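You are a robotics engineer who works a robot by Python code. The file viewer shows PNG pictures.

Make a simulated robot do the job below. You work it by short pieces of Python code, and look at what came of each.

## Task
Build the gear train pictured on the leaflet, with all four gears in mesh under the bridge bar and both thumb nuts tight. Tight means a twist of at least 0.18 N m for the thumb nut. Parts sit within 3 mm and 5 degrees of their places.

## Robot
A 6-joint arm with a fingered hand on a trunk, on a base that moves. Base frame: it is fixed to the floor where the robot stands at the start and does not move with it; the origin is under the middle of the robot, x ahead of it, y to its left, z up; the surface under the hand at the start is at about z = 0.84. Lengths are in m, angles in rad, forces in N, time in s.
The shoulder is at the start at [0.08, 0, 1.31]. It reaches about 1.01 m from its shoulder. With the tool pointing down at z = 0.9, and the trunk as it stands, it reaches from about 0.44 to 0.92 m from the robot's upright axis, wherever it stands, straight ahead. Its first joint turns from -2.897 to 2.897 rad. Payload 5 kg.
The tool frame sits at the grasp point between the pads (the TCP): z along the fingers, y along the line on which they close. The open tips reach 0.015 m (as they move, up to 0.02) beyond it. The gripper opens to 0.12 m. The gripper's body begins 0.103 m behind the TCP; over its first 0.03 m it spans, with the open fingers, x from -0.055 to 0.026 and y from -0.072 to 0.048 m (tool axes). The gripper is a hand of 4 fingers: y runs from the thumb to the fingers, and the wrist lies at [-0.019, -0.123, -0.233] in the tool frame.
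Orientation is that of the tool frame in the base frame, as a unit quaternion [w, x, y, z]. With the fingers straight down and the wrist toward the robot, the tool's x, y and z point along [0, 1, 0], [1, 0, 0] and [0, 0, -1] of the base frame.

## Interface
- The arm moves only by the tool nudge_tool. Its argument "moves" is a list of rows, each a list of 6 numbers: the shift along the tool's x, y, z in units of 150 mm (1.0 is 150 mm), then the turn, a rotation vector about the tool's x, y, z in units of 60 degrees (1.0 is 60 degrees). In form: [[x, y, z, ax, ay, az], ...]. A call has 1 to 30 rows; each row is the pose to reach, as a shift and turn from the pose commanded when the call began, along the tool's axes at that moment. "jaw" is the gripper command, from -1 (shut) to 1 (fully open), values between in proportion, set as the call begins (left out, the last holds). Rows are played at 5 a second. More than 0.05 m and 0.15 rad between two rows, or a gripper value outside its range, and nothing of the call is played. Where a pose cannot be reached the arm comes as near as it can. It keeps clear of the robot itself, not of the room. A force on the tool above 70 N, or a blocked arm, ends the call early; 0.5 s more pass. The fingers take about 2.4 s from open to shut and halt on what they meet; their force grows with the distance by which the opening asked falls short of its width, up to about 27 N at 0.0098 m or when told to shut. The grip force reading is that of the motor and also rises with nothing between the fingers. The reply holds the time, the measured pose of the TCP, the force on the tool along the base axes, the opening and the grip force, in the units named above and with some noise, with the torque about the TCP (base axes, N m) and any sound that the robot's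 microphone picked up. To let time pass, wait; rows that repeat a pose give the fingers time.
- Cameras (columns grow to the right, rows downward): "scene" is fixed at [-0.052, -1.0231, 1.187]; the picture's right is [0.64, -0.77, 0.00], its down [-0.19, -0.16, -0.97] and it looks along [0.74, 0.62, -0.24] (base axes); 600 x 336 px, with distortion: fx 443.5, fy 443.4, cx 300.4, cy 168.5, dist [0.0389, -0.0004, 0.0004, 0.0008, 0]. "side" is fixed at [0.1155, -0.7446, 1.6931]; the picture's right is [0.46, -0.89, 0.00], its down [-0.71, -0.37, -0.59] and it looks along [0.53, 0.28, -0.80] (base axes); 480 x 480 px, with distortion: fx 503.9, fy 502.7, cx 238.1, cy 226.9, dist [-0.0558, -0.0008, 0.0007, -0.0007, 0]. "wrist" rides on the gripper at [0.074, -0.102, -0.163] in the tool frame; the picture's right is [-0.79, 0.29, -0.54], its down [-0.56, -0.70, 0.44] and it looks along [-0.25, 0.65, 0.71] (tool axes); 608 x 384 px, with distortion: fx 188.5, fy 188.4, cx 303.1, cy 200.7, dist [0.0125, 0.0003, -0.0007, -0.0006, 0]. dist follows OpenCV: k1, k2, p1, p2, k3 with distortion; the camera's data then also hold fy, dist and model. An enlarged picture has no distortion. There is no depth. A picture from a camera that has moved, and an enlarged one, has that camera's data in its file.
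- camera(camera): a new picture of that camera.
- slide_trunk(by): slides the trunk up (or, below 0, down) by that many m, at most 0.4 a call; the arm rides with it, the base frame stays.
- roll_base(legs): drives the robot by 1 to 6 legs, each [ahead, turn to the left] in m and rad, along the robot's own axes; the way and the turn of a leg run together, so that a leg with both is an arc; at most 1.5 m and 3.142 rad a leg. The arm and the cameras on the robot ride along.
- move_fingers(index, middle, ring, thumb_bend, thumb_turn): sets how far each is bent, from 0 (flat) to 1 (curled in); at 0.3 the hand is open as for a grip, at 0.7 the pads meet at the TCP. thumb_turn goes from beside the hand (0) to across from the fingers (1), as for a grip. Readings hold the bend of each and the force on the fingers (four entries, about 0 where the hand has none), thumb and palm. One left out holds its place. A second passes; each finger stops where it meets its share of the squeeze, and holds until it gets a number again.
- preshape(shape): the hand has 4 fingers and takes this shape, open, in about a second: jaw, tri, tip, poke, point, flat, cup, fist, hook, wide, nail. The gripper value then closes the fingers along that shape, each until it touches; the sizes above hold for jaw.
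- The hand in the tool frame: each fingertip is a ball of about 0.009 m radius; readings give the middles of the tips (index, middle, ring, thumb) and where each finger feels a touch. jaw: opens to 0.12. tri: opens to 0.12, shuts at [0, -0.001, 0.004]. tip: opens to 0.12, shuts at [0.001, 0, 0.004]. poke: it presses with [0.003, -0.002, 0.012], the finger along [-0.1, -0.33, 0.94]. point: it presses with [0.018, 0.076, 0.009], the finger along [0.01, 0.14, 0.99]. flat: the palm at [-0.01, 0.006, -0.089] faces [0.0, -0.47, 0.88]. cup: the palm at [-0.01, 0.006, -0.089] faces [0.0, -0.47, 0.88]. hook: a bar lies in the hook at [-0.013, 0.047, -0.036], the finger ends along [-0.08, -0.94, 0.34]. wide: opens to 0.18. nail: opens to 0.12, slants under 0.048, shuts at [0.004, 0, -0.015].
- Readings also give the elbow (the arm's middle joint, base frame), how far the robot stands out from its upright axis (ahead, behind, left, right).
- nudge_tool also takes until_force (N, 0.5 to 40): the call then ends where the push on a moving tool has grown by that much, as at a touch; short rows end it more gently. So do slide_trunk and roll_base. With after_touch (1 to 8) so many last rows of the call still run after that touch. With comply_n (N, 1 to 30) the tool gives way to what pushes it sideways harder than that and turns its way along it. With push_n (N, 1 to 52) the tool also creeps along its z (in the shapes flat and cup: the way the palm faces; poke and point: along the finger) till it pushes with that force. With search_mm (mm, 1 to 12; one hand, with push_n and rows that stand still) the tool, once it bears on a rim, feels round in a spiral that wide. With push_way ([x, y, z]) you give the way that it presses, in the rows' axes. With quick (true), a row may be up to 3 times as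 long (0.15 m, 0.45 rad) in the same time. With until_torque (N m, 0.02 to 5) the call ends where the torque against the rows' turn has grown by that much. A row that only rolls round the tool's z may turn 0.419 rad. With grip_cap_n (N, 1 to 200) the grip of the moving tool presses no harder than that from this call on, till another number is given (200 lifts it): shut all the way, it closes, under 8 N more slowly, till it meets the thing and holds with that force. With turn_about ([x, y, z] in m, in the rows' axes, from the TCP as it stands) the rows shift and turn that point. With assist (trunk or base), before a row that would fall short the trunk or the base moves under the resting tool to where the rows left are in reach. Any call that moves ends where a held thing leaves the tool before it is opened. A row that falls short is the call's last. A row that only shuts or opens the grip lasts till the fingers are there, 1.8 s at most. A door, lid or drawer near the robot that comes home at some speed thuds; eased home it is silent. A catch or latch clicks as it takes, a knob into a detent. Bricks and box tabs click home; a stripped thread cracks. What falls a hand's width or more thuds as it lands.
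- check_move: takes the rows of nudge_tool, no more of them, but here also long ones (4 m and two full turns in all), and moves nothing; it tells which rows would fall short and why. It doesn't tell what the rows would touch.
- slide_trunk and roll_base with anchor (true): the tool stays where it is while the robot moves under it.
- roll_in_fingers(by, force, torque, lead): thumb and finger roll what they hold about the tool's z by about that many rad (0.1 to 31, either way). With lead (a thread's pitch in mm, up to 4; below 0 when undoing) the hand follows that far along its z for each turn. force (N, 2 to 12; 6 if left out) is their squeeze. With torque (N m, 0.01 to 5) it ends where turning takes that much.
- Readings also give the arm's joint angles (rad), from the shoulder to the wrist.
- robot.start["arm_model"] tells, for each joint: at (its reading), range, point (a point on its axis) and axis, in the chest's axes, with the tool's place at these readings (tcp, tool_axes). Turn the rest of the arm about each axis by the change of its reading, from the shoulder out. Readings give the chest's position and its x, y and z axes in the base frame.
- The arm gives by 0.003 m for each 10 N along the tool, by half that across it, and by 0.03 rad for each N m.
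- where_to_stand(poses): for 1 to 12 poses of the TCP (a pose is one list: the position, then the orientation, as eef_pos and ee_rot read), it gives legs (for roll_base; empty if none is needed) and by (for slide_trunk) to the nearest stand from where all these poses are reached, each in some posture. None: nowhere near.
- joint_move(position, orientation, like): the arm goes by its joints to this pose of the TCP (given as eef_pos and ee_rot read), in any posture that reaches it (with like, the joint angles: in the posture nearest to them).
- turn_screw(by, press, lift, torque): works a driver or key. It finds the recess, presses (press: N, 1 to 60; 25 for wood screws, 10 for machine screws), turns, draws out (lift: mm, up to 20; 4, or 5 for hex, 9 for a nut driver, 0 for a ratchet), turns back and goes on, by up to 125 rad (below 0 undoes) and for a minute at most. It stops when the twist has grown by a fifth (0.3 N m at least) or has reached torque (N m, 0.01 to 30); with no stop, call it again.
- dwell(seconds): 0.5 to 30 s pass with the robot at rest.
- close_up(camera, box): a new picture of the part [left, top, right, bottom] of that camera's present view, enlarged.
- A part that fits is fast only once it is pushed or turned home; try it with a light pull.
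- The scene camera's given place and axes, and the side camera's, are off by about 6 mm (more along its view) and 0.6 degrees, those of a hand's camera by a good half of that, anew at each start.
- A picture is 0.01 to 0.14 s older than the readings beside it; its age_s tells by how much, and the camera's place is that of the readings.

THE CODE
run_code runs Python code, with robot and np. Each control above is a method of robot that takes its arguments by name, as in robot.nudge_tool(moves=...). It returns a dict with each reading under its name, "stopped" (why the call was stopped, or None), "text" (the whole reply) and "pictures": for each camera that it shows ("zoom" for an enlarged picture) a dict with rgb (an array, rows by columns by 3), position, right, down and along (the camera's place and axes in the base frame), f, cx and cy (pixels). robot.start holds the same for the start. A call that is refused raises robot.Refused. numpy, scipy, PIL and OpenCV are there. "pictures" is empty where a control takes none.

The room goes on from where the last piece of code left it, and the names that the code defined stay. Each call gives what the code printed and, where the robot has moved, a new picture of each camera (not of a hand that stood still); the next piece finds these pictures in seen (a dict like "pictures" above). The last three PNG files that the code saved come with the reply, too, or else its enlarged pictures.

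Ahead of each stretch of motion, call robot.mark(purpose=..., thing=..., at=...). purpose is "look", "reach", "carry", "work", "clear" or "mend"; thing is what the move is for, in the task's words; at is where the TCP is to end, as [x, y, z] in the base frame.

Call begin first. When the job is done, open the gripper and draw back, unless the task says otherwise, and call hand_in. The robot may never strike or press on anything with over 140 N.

Request:
begin()

```text
The code runs in /workdir/runs/start0.
time: 0.0
eef_pos: [0.6925, -0.1826, 1.1144]
ee_rot: [0.002, 0.707, 0.707, 0.001]
force: [0.1, 0.2, -0.2]
torque: [0.0, -0.01, -0.01]
grip_width: 0.1196
grip_force: 0.0
shape: jaw
bend: [0.3, 0.3, 0.3, 0.3, 0.97]
finger forces: [0.0, 0.0, 0.1, 0.0, 0.0, 0.1]
fingertips: [[0.0085, 0.0688, 0.0043], [-0.0135, 0.0687, 0.005], [-0.0366, 0.0695, -0.0002], [0.0005, -0.0694, 0.0016]]
joint angles: [0.393, 0.843, 0.0, 1.792, 0.258, -2.011, -0.206]
elbow: [0.3854, -0.1287, 1.0673]
trunk travel left (down, up): [-0.589, 0.251]
robot x, y, heading: [-0.0004, -0.002, -0.004]
stands out: [0.784, 0.296, 0.338, 0.338]
chest position: [0.0001, -0.0009, 1.3108]
chest axes: [[1.0, 0.0, -0.0001], [0.0, 1.0, 0.0001], [0.0001, -0.0001, 1.0]]
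at 0 s; pictures: scene, wrist, side
```

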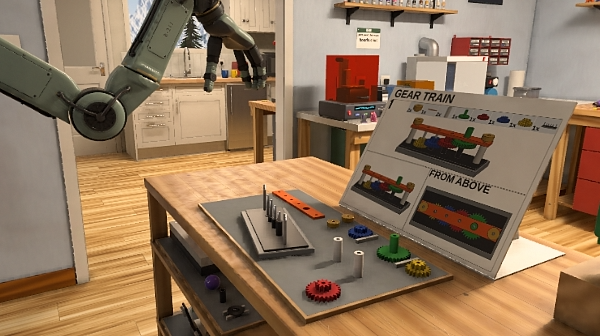

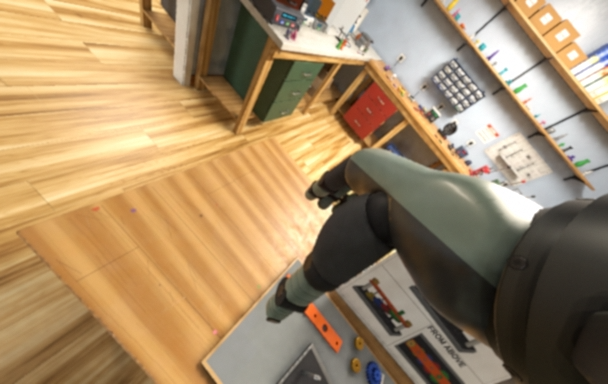

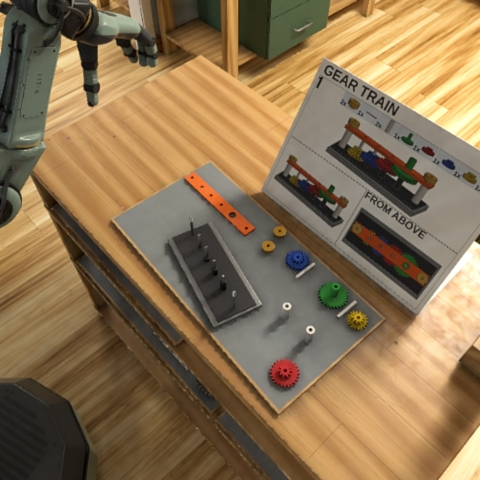

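```python
from PIL import Image
import os
print(os.getcwd())
print(robot.start.keys())
def zoom(cam, box, name=None):
    r = robot.close_up(camera=cam, box=box)
    p = r['pictures']['zoom']
    if name: Image.fromarray(p['rgb']).save(name)
    return p
z1=zoom('scene',[370,80,570,200],'l1.png')
z2=zoom('scene',[335,155,535,275],'l2.png')
z3=zoom('side',[300,55,480,235],'l3.png')
print({k:(v if k!='rgb' else v.shape) for k,v in z1.items()})
print(robot.start['arm_model'])
```

```text
/workdir/runs/start0
dict_keys(['stopped', 'text', 'time', 'eef_pos', 'ee_rot', 'force', 'torque', 'grip_width', 'grip_force', 'shape', 'bend', 'finger forces', 'fingertips', 'joint angles', 'elbow', 'trunk travel left (down, up)', 'robot x, y, heading', 'stands out', 'chest position', 'chest axes', 'pictures', 'arm_model'])
{'position': array([-0.052 , -1.0231,  1.187 ]), 'right': array([ 0.6421, -0.7666,  0.    ]), 'down': array([-0.1874, -0.1569, -0.9697]), 'along': array([ 0.7434,  0.6226, -0.2444]), 'f': 1229.0, 'cx': -164.2, 'cy': 244.6, 'age_s': 0.103, 'rgb': (332, 600, 3)}
{'at': [0.39235, 0.84299, 0.0, 1.79228, 0.25831, -2.0101, -0.20647], 'range': [[-2.86234, 2.86234], [-1.15192, 2.16421], [0.0, 0.0], [0.03491, 2.56563], [-2.86234, 2.86234], [-2.00713, 2.00713], [-3.00197, 3.00197]], 'point': [[0.0799, 0.0001, 0.1051], [0.0799, 0.0001, 0.0001], [0.1641, -0.0348, -0.0812], [0.3846, -0.126, -0.2418], [0.4646, -0.1591, -0.1654], [0.5681, -0.2019, 0.0367], [0.6105, -0.2019, -0.019]], 'axis': [[0.0001, -0.0001, -1.0], [-0.3823, -0.924, 0.0], [0.0, 0.0, 0.0], [-0.3823, -0.924, 0.0], [0.448, -0.1853, 0.8746], [-0.1633, -0.9788, -0.1238], [0.605, -0.0002, -0.7962]], 'slides': [False, False, False, False, False, False, False], 'tcp': [0.692, -0.1825, -0.1958], 'tool_axes': [[0.0001, 1.0,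 -0.0002], [1.0, -0.0001, 0.004], [0.004, -0.0002, -1.0]]}
at 0 s; pictures: l1.png, l2.png, l3.png
```

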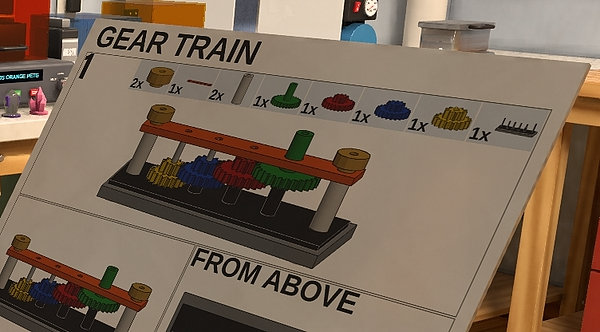

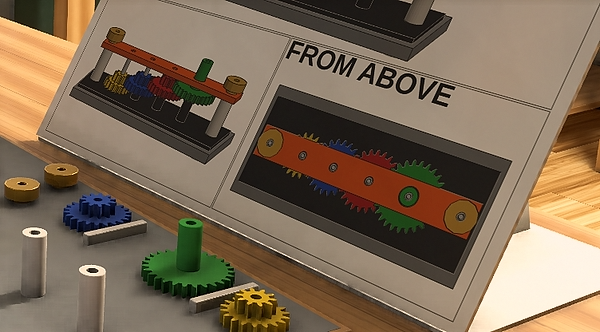

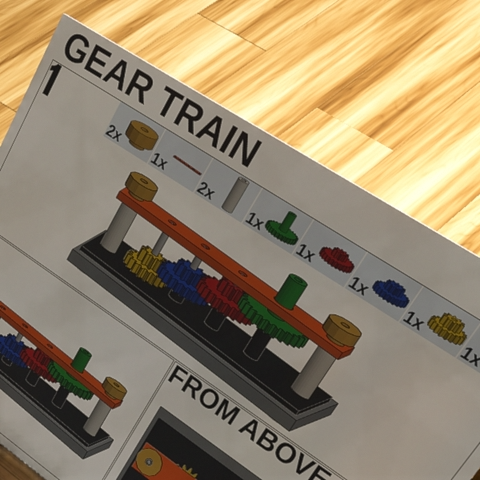

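```python
z1=zoom('scene',[395,110,500,180],'l1.png')
z2=zoom('scene',[230,180,330,270],'l2.png')
z3=zoom('side',[160,205,280,335],'l3.png')
```

```text
at 0 s; pictures: l1.png, l2.png, l3.png
```

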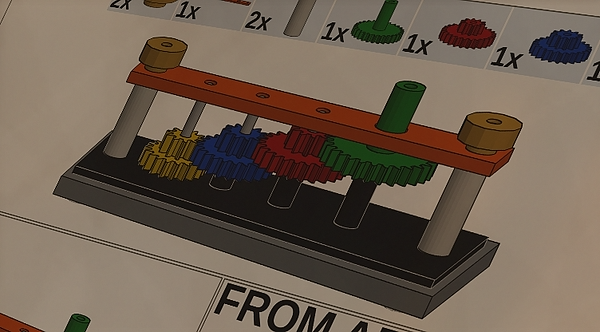

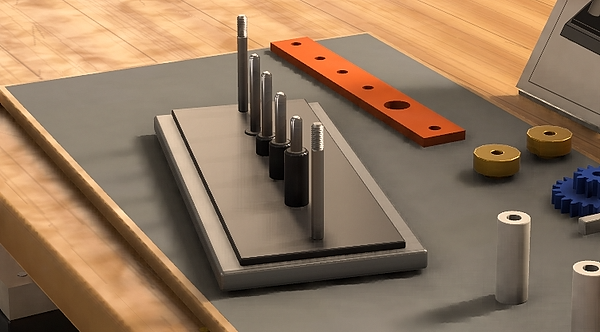

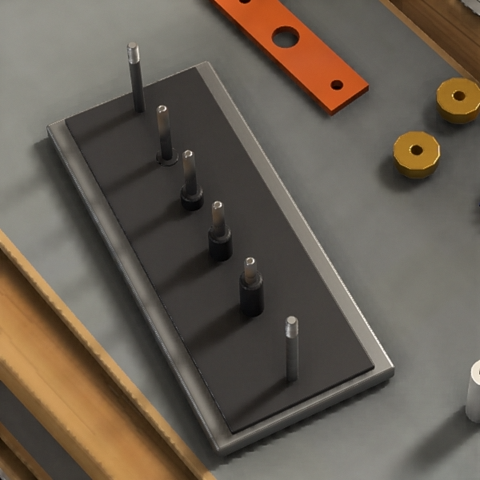

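```python
z1=zoom('scene',[320,205,440,290],'l1.png')
z2=zoom('side',[250,215,380,345],'l2.png')
z3=zoom('side',[250,290,350,400],'l3.png')
```

```text
at 0 s; pictures: l1.png, l2.png, l3.png
```

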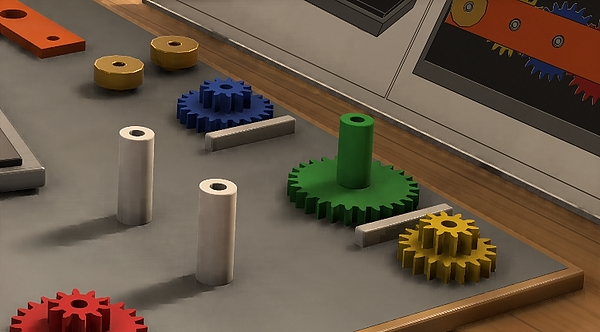

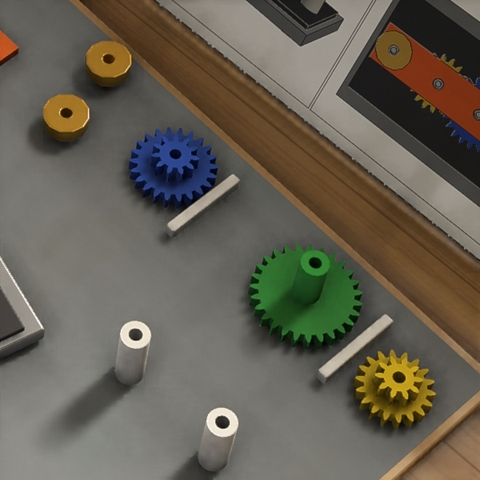

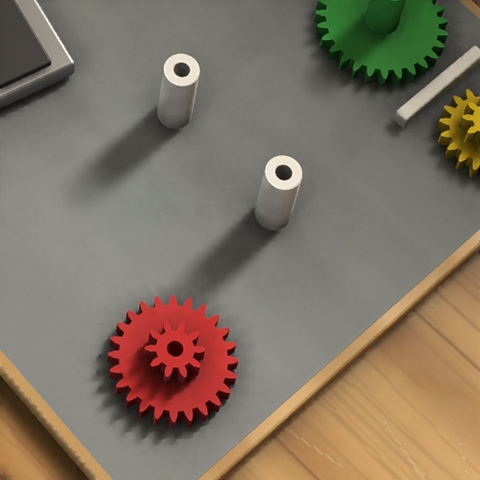

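```python
import cv2, pickle
from PIL import ImageDraw
np.set_printoptions(precision=4, suppress=True, linewidth=160)
Z={}
def zz(key, cam, box, save=True, up=2):
    p=zoom(cam,box)
    Z[key]=p
    if save:
        im=Image.fromarray(p['rgb']); 
        im=im.resize((im.width*up,im.height*up),Image.LANCZOS); im.save(key+'.png')
    print(key,p['rgb'].shape,p['f'],p['cx'],p['cy'])
    return p
zz('sc_posts','scene',[228,180,328,236+0]);
zz('sc_posts2','scene',[228,208,328,264]);
zz('sd_posts','side',[175,210,255,290]);
for k,v in robot.start['pictures'].items(): print(k,{a:(b if a!='rgb' else b.shape) for a,b in v.items()})
```

```text
sc_posts (332, 600, 3) 2628.0 432.3 -68.0
sc_posts2 (332, 600, 3) 2635.6 432.7 -234.7
sd_posts (480, 480, 3) 3009.8 378.1 101.4
scene {'position': array([-0.052 , -1.0231,  1.187 ]), 'right': array([ 0.6421, -0.7666,  0.    ]), 'down': array([-0.1874, -0.1569, -0.9697]), 'along': array([ 0.7434,  0.6226, -0.2444]), 'f': 443.5, 'cx': 300.4, 'cy': 168.5, 'fy': 443.4, 'dist': array([ 0.0389, -0.0004,  0.0004,  0.0008,  0.    ]), 'model': 'radial', 'age_s': 0.103, 'rgb': (336, 600, 3)}
wrist {'position': array([ 0.5904, -0.1099,  1.2768]), 'right': array([ 0.2851, -0.7895,  0.5434]), 'down': array([-0.699 , -0.5592, -0.4458]), 'along': array([ 0.6558, -0.2527, -0.7113]), 'f': 188.5, 'cx': 303.1, 'cy': 200.7, 'fy': 188.4, 'dist': array([ 0.0125,  0.0003, -0.0007, -0.0006,  0.    ]), 'model': 'radial', 'age_s': 0.091, 'rgb': (384, 608, 3)}
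side {'position': array([ 0.1155, -0.7446,  1.6931]), 'right': array([ 0.4633, -0.8862,  0.    ]), 'down': array([-0.7127, -0.3726, -0.5943]), 'along': array([ 0.5267,  0.2753, -0.8043]), 'f': 503.9, 'cx': 238.1, 'cy': 226.9, 'fy': 502.7, 'dist': array([-0.0558, -0.0008,  0.0007, -0.0007,  0.    ]), 'model': 'radial', 'age_s': 0.097, 'rgb': (480, 480, 3)}
at 0 s; pictures: sc_posts.png, sc_posts2.png, sd_posts.png
```

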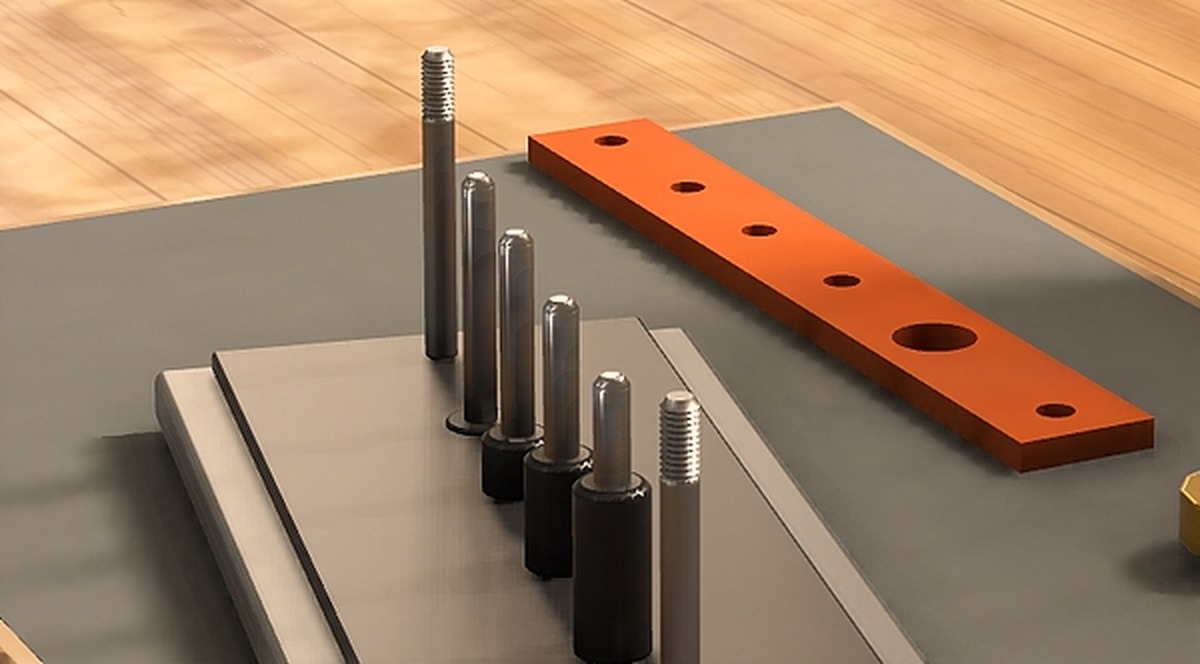

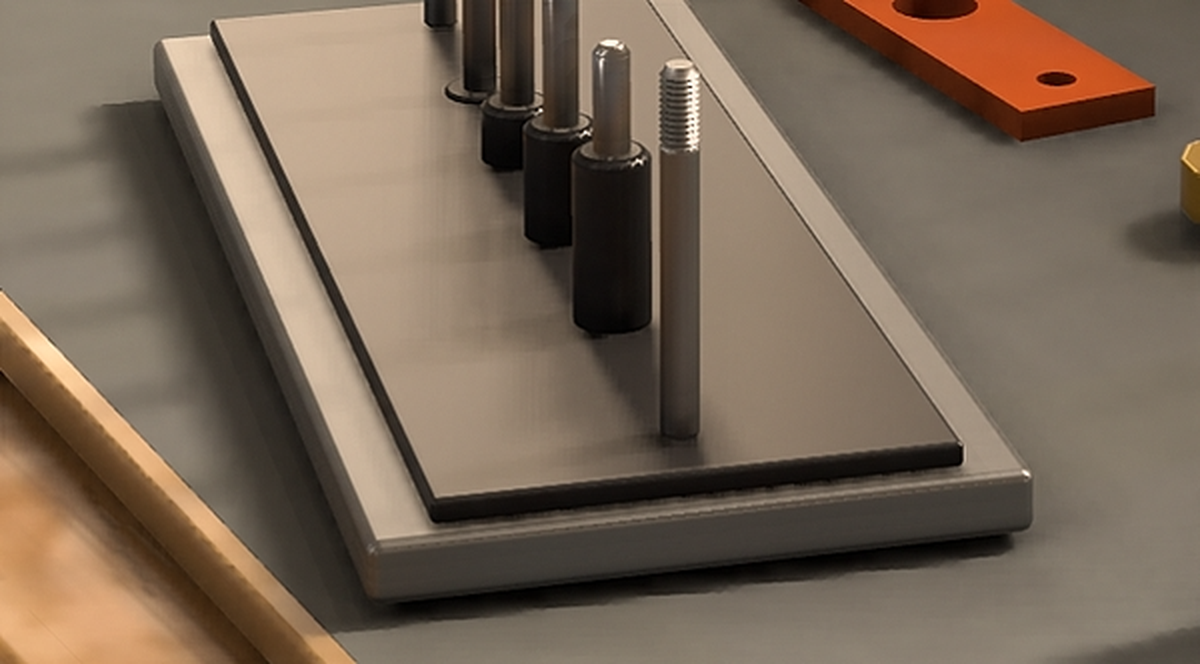

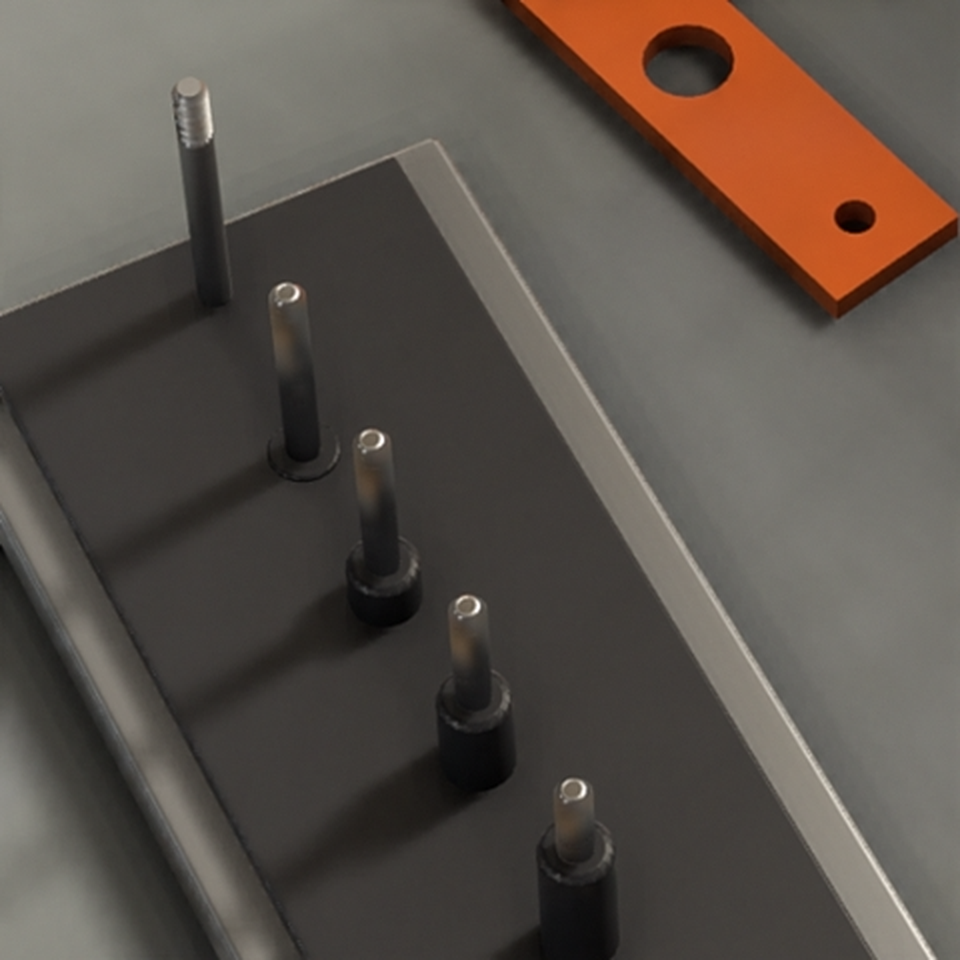

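```python
zz('sd_posts2','side',[195,255,275,335]);
zz('sd_bar','side',[180,163,260,243]);
zz('sd_nuts','side',[250,215,330,295]);
```

```text
sd_posts2 (480, 480, 3) 3003.3 258.5 -167.8
sd_bar (480, 480, 3) 3013.1 348.4 383.5
sd_nuts (480, 480, 3) 3006.6 -70.7 71.5
at 0 s; pictures: sd_posts2.png, sd_bar.png, sd_nuts.png
```

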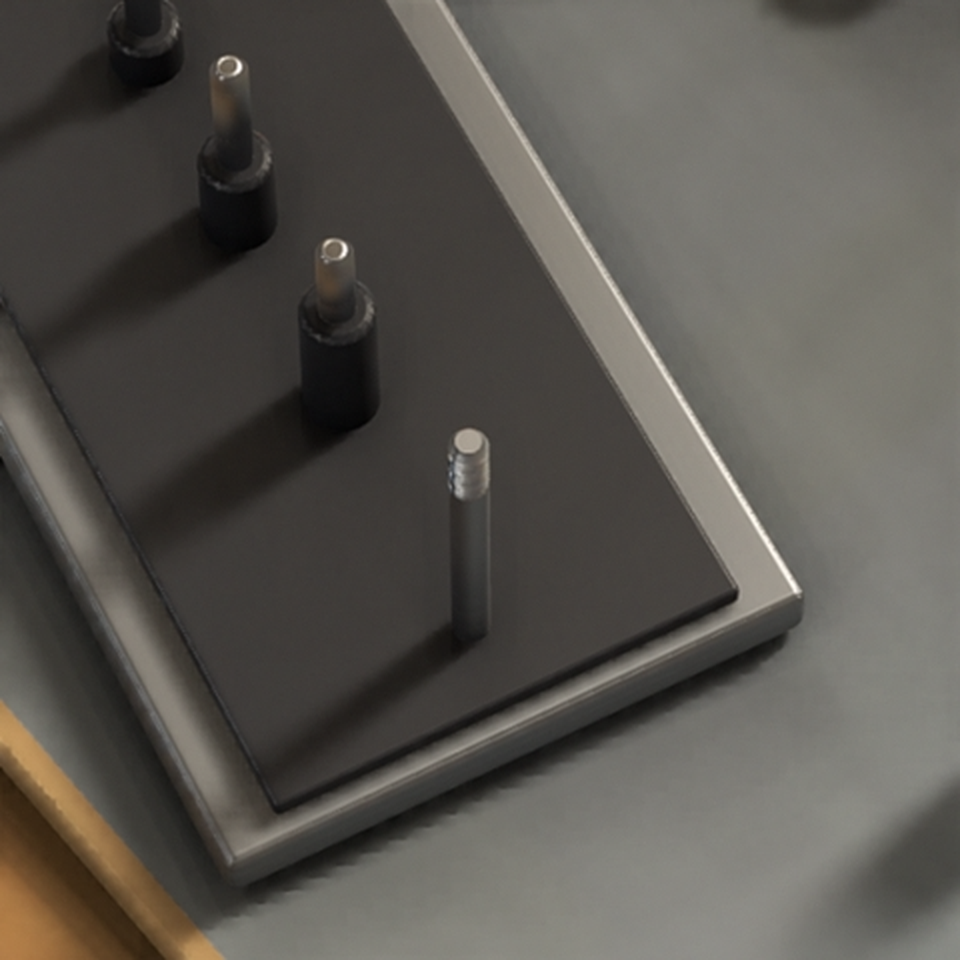

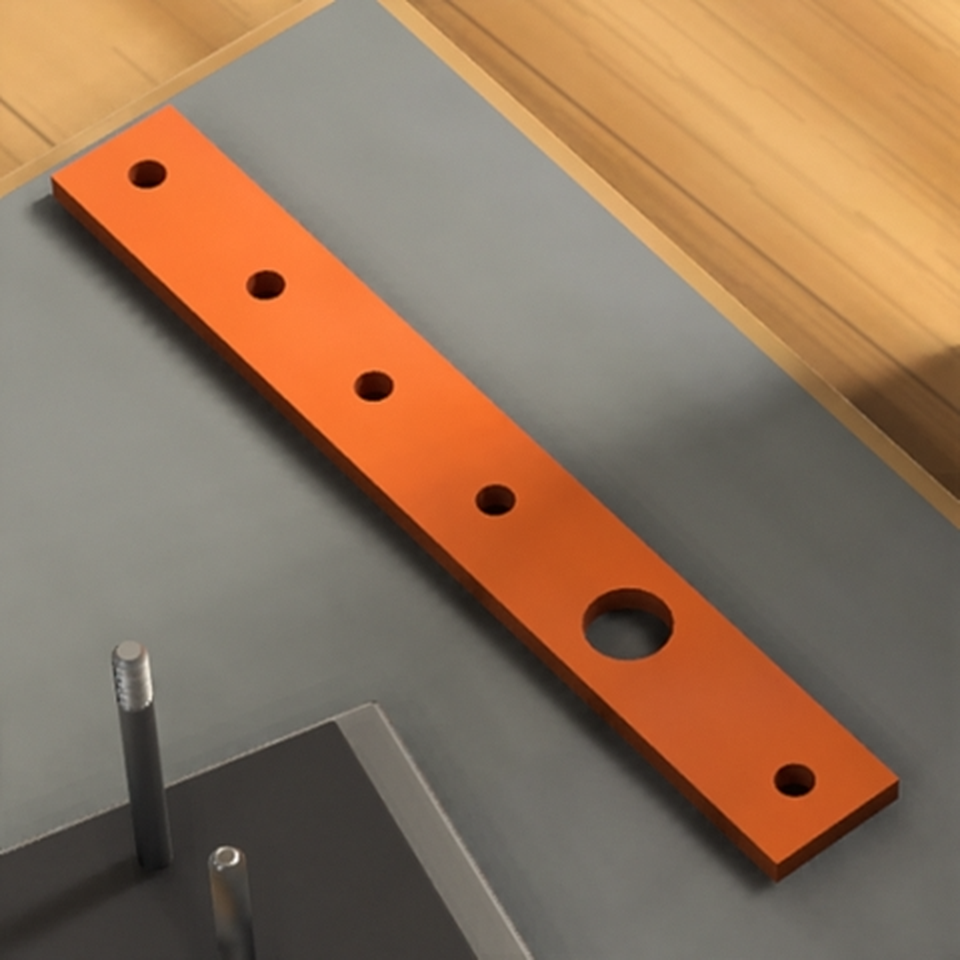

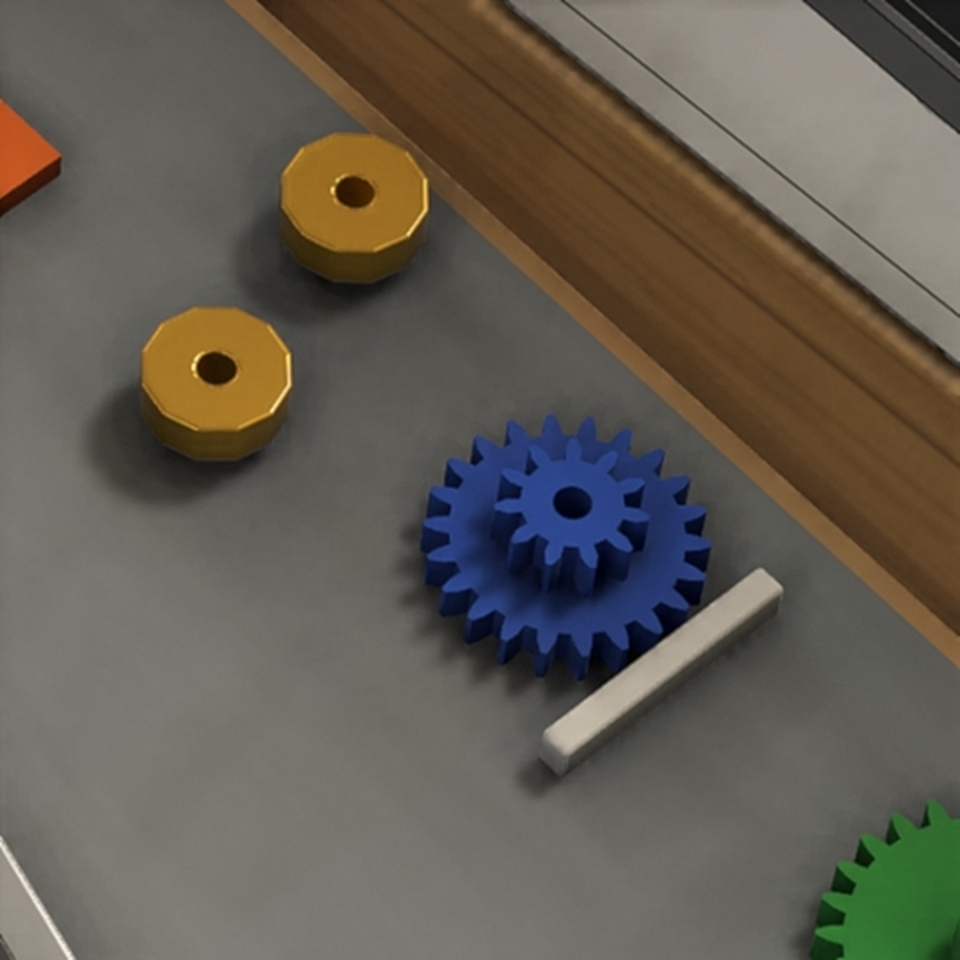

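```python
zz('sd_gy','side',[305,270,385,350]);
zz('sd_sp','side',[260,285,340,365]);
zz('sd_red','side',[250,335,330,415]);
```

```text
sd_gy (480, 480, 3) 2980.6 -396.7 -255.9
sd_sp (480, 480, 3) 2987.0 -129.2 -345.5
sd_red (480, 480, 3) 2958.2 -67.8 -637.5
at 0 s; pictures: sd_gy.png, sd_sp.png, sd_red.png
```

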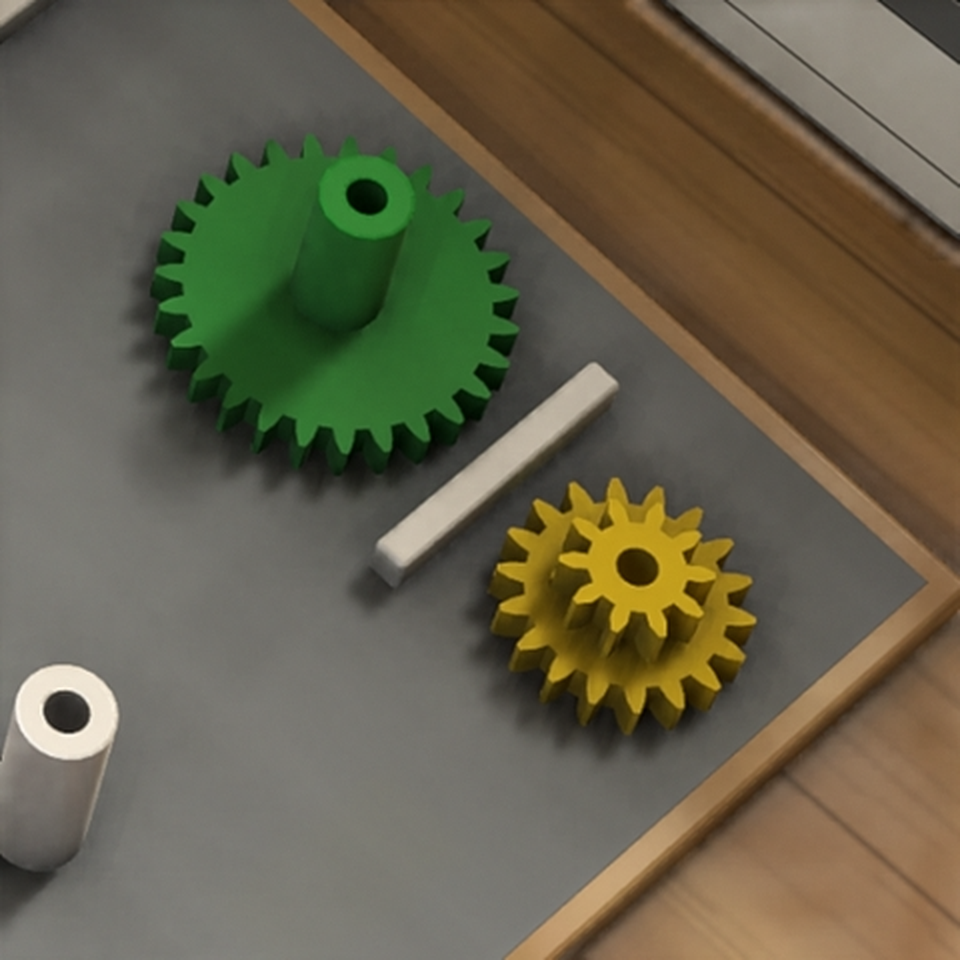

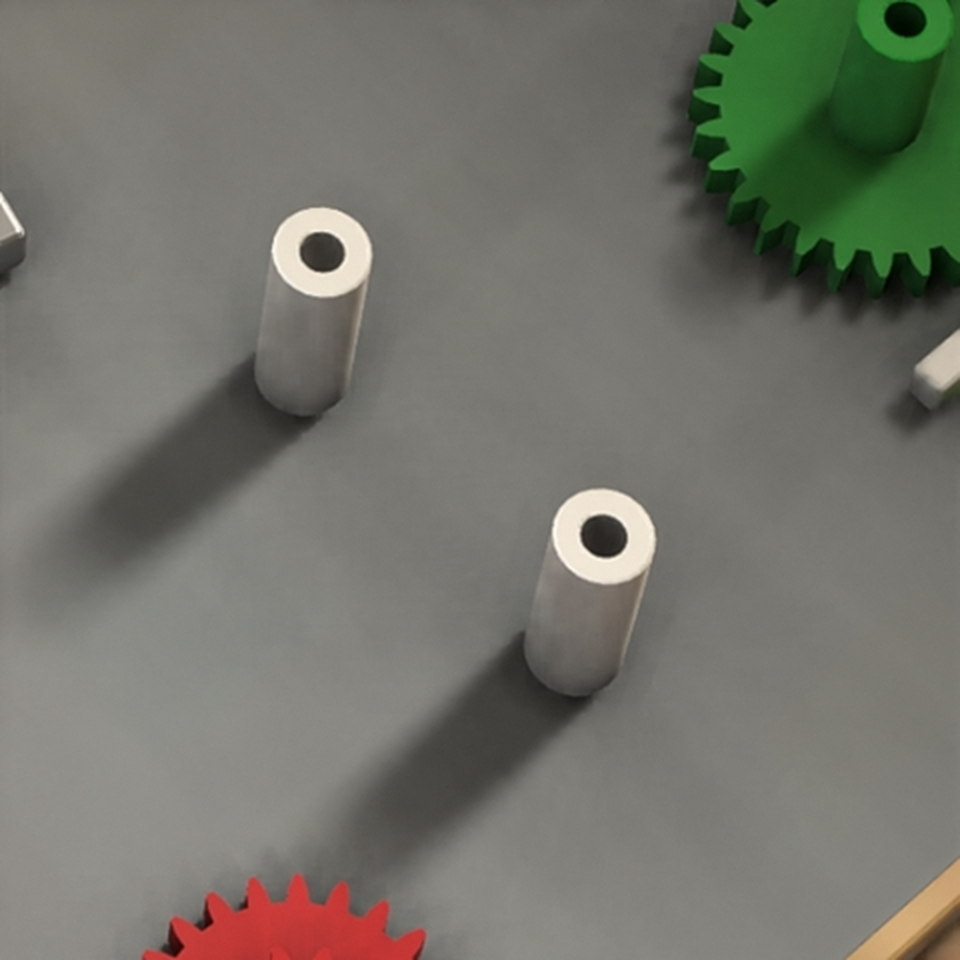

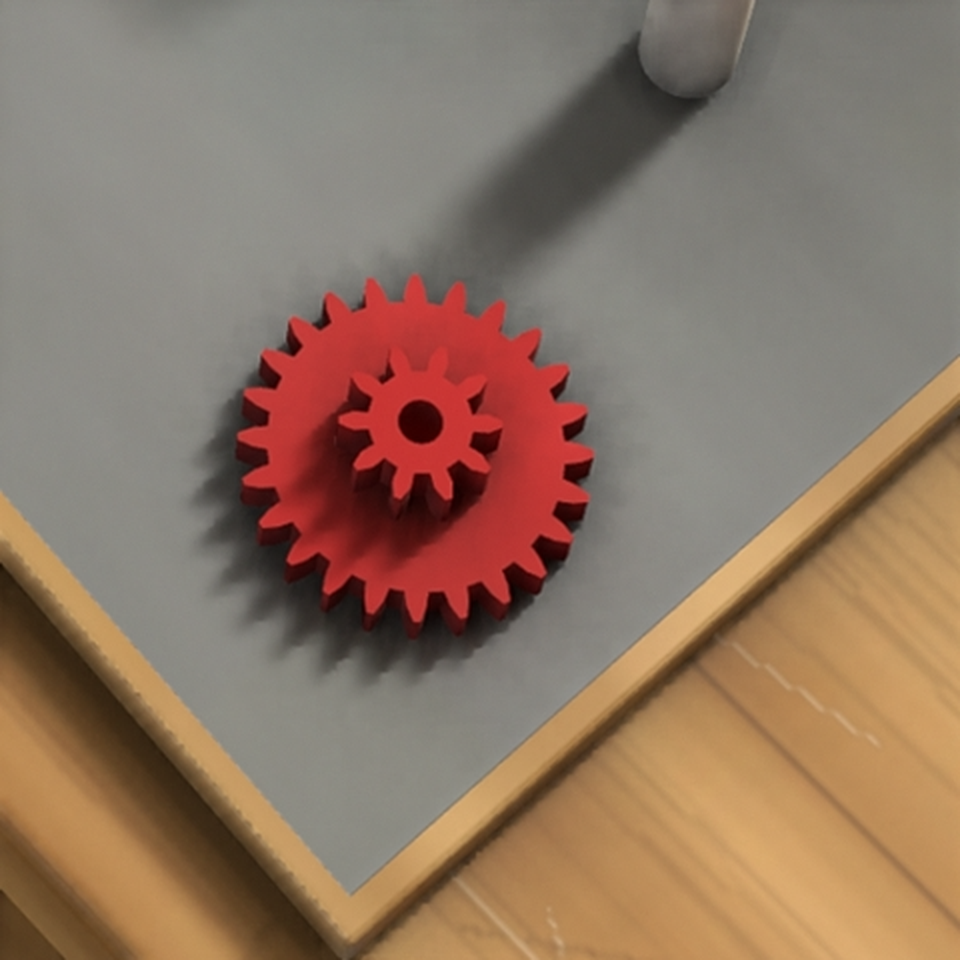

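```python
zz('sc_nuts','scene',[310,203,410,259]);
zz('sc_gy','scene',[345,228,445,284]);
zz('sc_red','scene',[290,250,390,306]);
```

```text
sc_nuts (332, 600, 3) 2631.9 -52.8 -204.1
sc_gy (332, 600, 3) 2631.9 -258.3 -351.2
sc_red (332, 600, 3) 2639.4 65.2 -483.3
at 0 s; pictures: sc_nuts.png, sc_gy.png, sc_red.png
```

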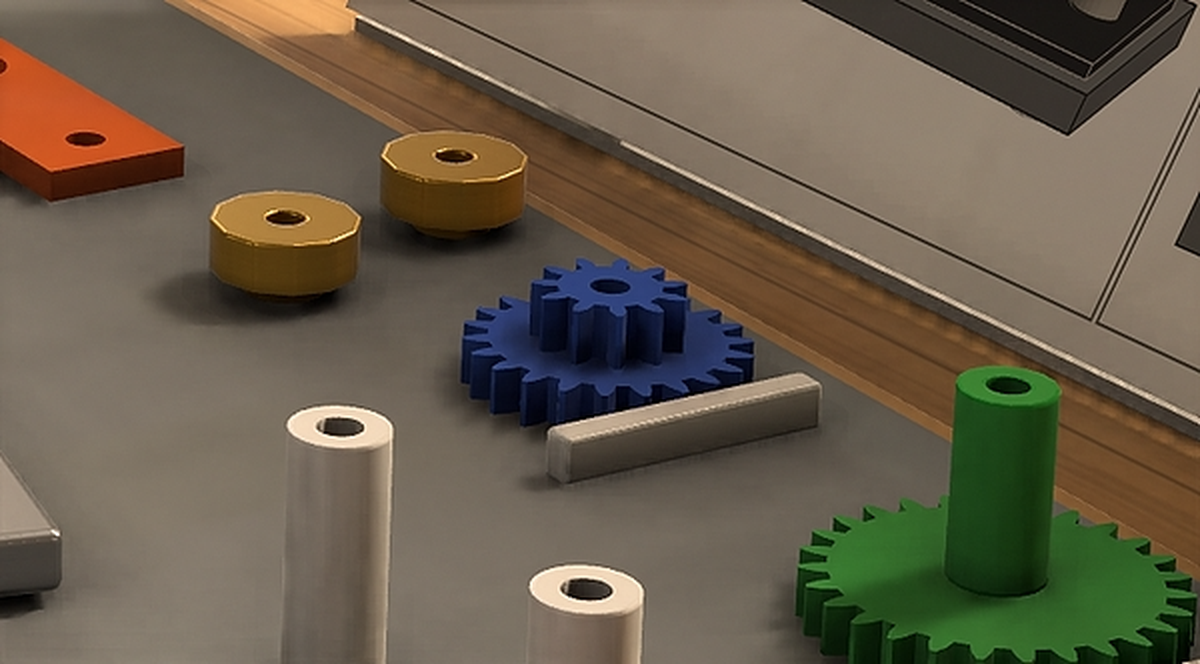

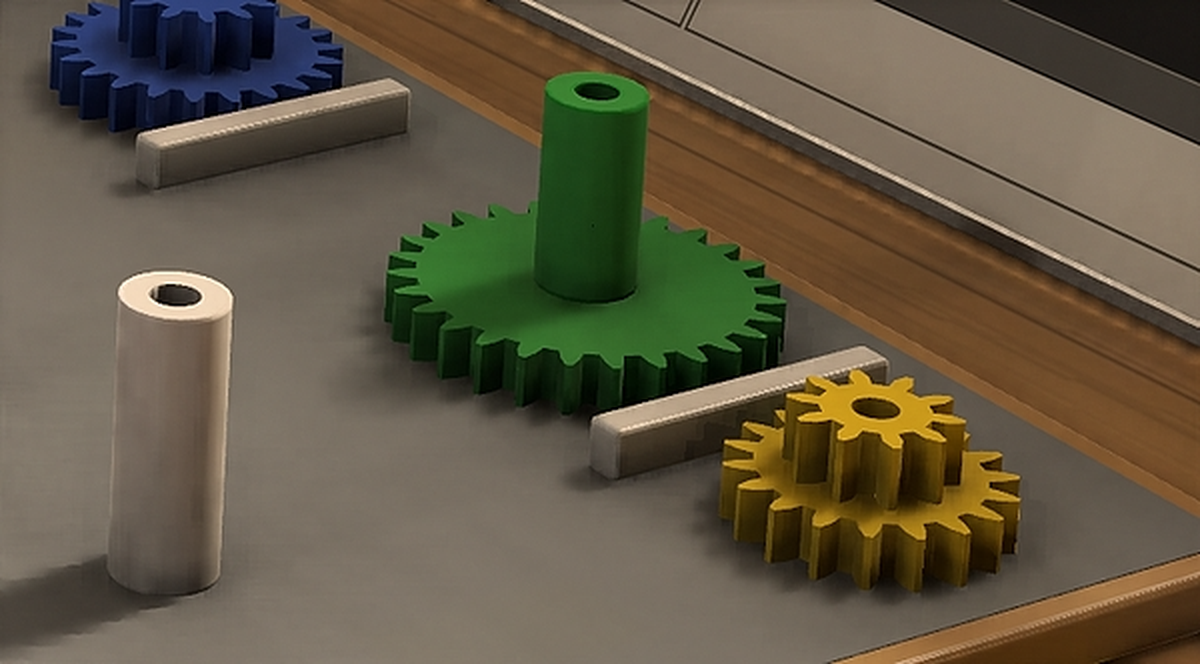

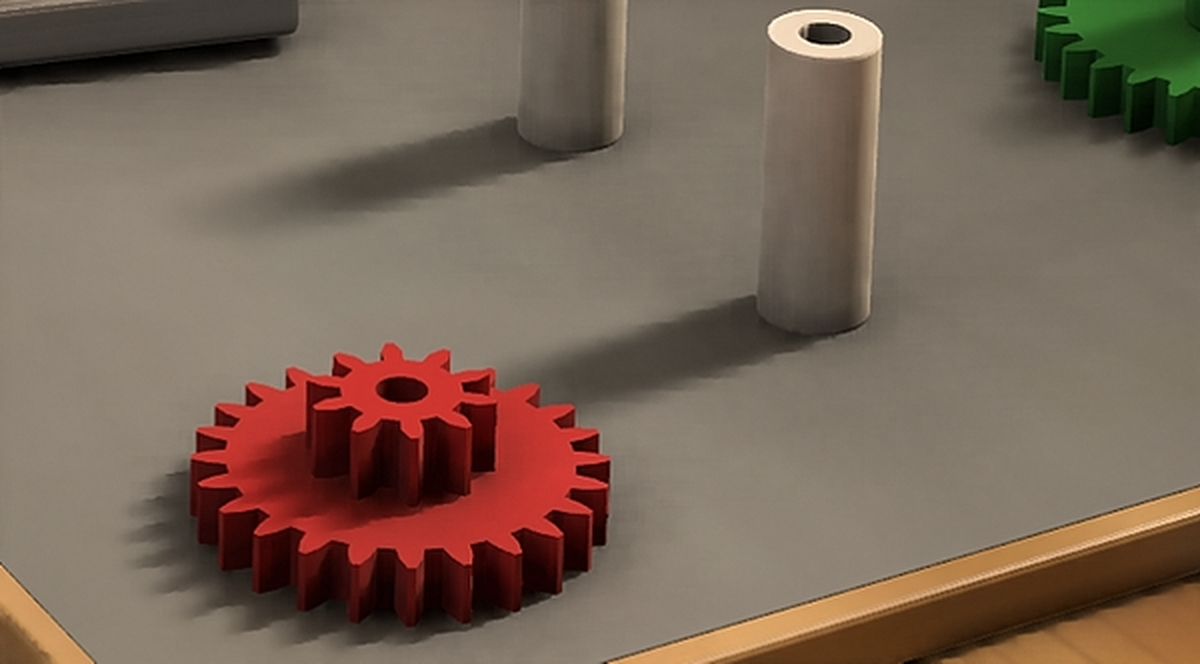

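```python
from scipy.spatial.transform import Rotation as Rot
from scipy.optimize import least_squares
def nrm(key,u,v,up=2):
    p=Z[key]
    cam='scene' if abs(p['position'][2]-1.187)<1e-3 else ('side' if abs(p['position'][2]-1.6931)<1e-3 else 'wrist')
    return (cam, np.array([((u+0.5)/up-0.5-p['cx'])/p['f'], ((v+0.5)/up-0.5-p['cy'])/p['f']]))
CAM0={}
for c in ['scene','side']:
    p=robot.start['pictures'][c]
    R=np.array([p['right'],p['down'],p['along']]).T
    U,S,Vt=np.linalg.svd(R); R=U@Vt
    CAM0[c]=(np.array(p['position']),R)
CAM=dict(CAM0)
def tri(obs,CAMS=None):
    CAMS=CAMS or CAM
    A=np.zeros((3,3));b=np.zeros(3);rays=[]
    for c,n in obs:
        o,R=CAMS[c]; d=R@np.array([n[0],n[1],1]); d/=np.linalg.norm(d)
        M=np.eye(3)-np.outer(d,d);A+=M;b+=M@o;rays.append((o,M))
    X=np.linalg.solve(A,b)
    return X, max(np.linalg.norm(M@(X-o)) for o,M in rays)
F={
'postA':[nrm('sc_posts',437,50),nrm('sd_posts',189,87)],
'ax1':[nrm('sc_posts',478,175),nrm('sd_posts',286,293)],
'ax2':[nrm('sc_posts',515,233),nrm('sd_posts',371,439)],
'ax3':[nrm('sc_posts',560,299),nrm('sd_posts',467,605)],
'ax4':[nrm('sc_posts',611,376),nrm('sd_posts',573,789)],
'postB':[nrm('sc_posts',679,396),nrm('sd_posts2',468,441)],
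'h0':[nrm('sc_posts',611,141),nrm('sd_bar',147,174)],
'h1':[nrm('sc_posts',687,187),nrm('sd_bar',265,285)],
'h2':[nrm('sc_posts',759,230.5),nrm('sd_bar',373,386)],
'h3':[nrm('sc_posts',842,281),nrm('sd_bar',495,500)],
'h4':[nrm('sc_posts',934,337),nrm('sd_bar',628,624)],
'h5':[nrm('sc_posts',1056,410.5),nrm('sd_bar',795,780)],
'bc0':[nrm('sc_posts',528,136),nrm('sd_bar',51,178)],
'bc1':[nrm('sc_posts',646,118),nrm('sd_bar',171,104)],
'bc2':[nrm('sc_posts',1154,418),nrm('sd_bar',899,780)],
'bc3':[nrm('sc_posts',1023,443),nrm('sd_bar',777,864)],
'bc3b':[nrm('sc_posts',1023,472),nrm('sd_bar',777,882)],
'nut1':[nrm('sc_nuts',286,217.5),nrm('sd_nuts',216,368)],
'nut2':[nrm('sc_nuts',454,155.5),nrm('sd_nuts',354,191)],
'blue':[nrm('sc_nuts',610,286),nrm('sd_nuts',572,502)],
'green':[nrm('sc_gy',597,91.5),nrm('sd_gy',367,196)],
'yellow':[nrm('sc_gy',876,408),nrm('sd_gy',637,566)],
'red':[nrm('sc_red',402,389),nrm('sd_red',420,421)],
'sp1':[nrm('sc_nuts',340,426.5),nrm('sd_sp',322,252)],
'sp2':[nrm('sc_red',825,33.5),nrm('sd_sp',604,536)],
'pl0':[nrm('sc_posts2',434,499),nrm('sd_posts2',277,803)],
'pl1':[nrm('sc_posts2',961,441),nrm('sd_posts2',737,589)],
'pl2':[nrm('sc_posts',639,318),nrm('sd_posts',395,157)],
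}
for k,o in F.items():
    X,e=tri(o); print(k,X,round(e*1000,2))
zz('sc_hand','scene',[190,25,290,100]);
zz('sd_hand','side',[70,15,170,115]);
```

```text
postA [ 0.593  -0.3881  0.9261] 3.82
ax1 [ 0.5726 -0.4173  0.9136] 3.59
ax2 [ 0.5548 -0.443   0.913 ] 3.58
ax3 [ 0.5353 -0.4714  0.9126] 3.37
ax4 [ 0.5145 -0.5015  0.9121] 3.2
postB [ 0.4891 -0.5381  0.9244] 2.89
h0 [ 0.7315 -0.3027  0.8596] 4.58
h1 [ 0.7185 -0.3356  0.8593] 4.39
h2 [ 0.7072 -0.3648  0.8589] 4.18
h3 [ 0.6947 -0.397   0.8584] 4.0
h4 [ 0.6813 -0.431   0.8581] 3.92
h5 [ 0.6653 -0.4723  0.8575] 3.62
bc0 [ 0.7221 -0.2876  0.8599] 4.65
bc1 [ 0.7484 -0.2976  0.8598] 4.8
bc2 [ 0.6737 -0.4882  0.8574] 3.54
bc3 [ 0.6483 -0.4778  0.8573] 3.4
bc3b [ 0.6485 -0.4777  0.8518] 3.42
nut1 [ 0.6424 -0.5329  0.8639] 3.2
nut2 [ 0.6861 -0.5379  0.864 ] 3.27
blue [ 0.6435 -0.5969  0.8673] 2.95
green [ 0.6043 -0.6887  0.887 ] 2.37
yellow [ 0.5763 -0.7471  0.8653] 2.06
red [ 0.4245 -0.6705  0.8656] 2.23
sp1 [ 0.5246 -0.626   0.8895] 2.53
sp2 [ 0.5023 -0.6813  0.8888] 2.19
pl0 [ 0.4494 -0.526   0.8662] 3.21
pl1 [ 0.5139 -0.5713  0.8662] 2.94
pl2 [ 0.6327 -0.4001  0.8679] 4.01
sc_hand (332, 600, 3) 1971.7 567.7 635.7
sd_hand (480, 480, 3) 2335.0 794.2 1001.7
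at 0 s; pictures: sc_hand.png, sd_hand.png
```

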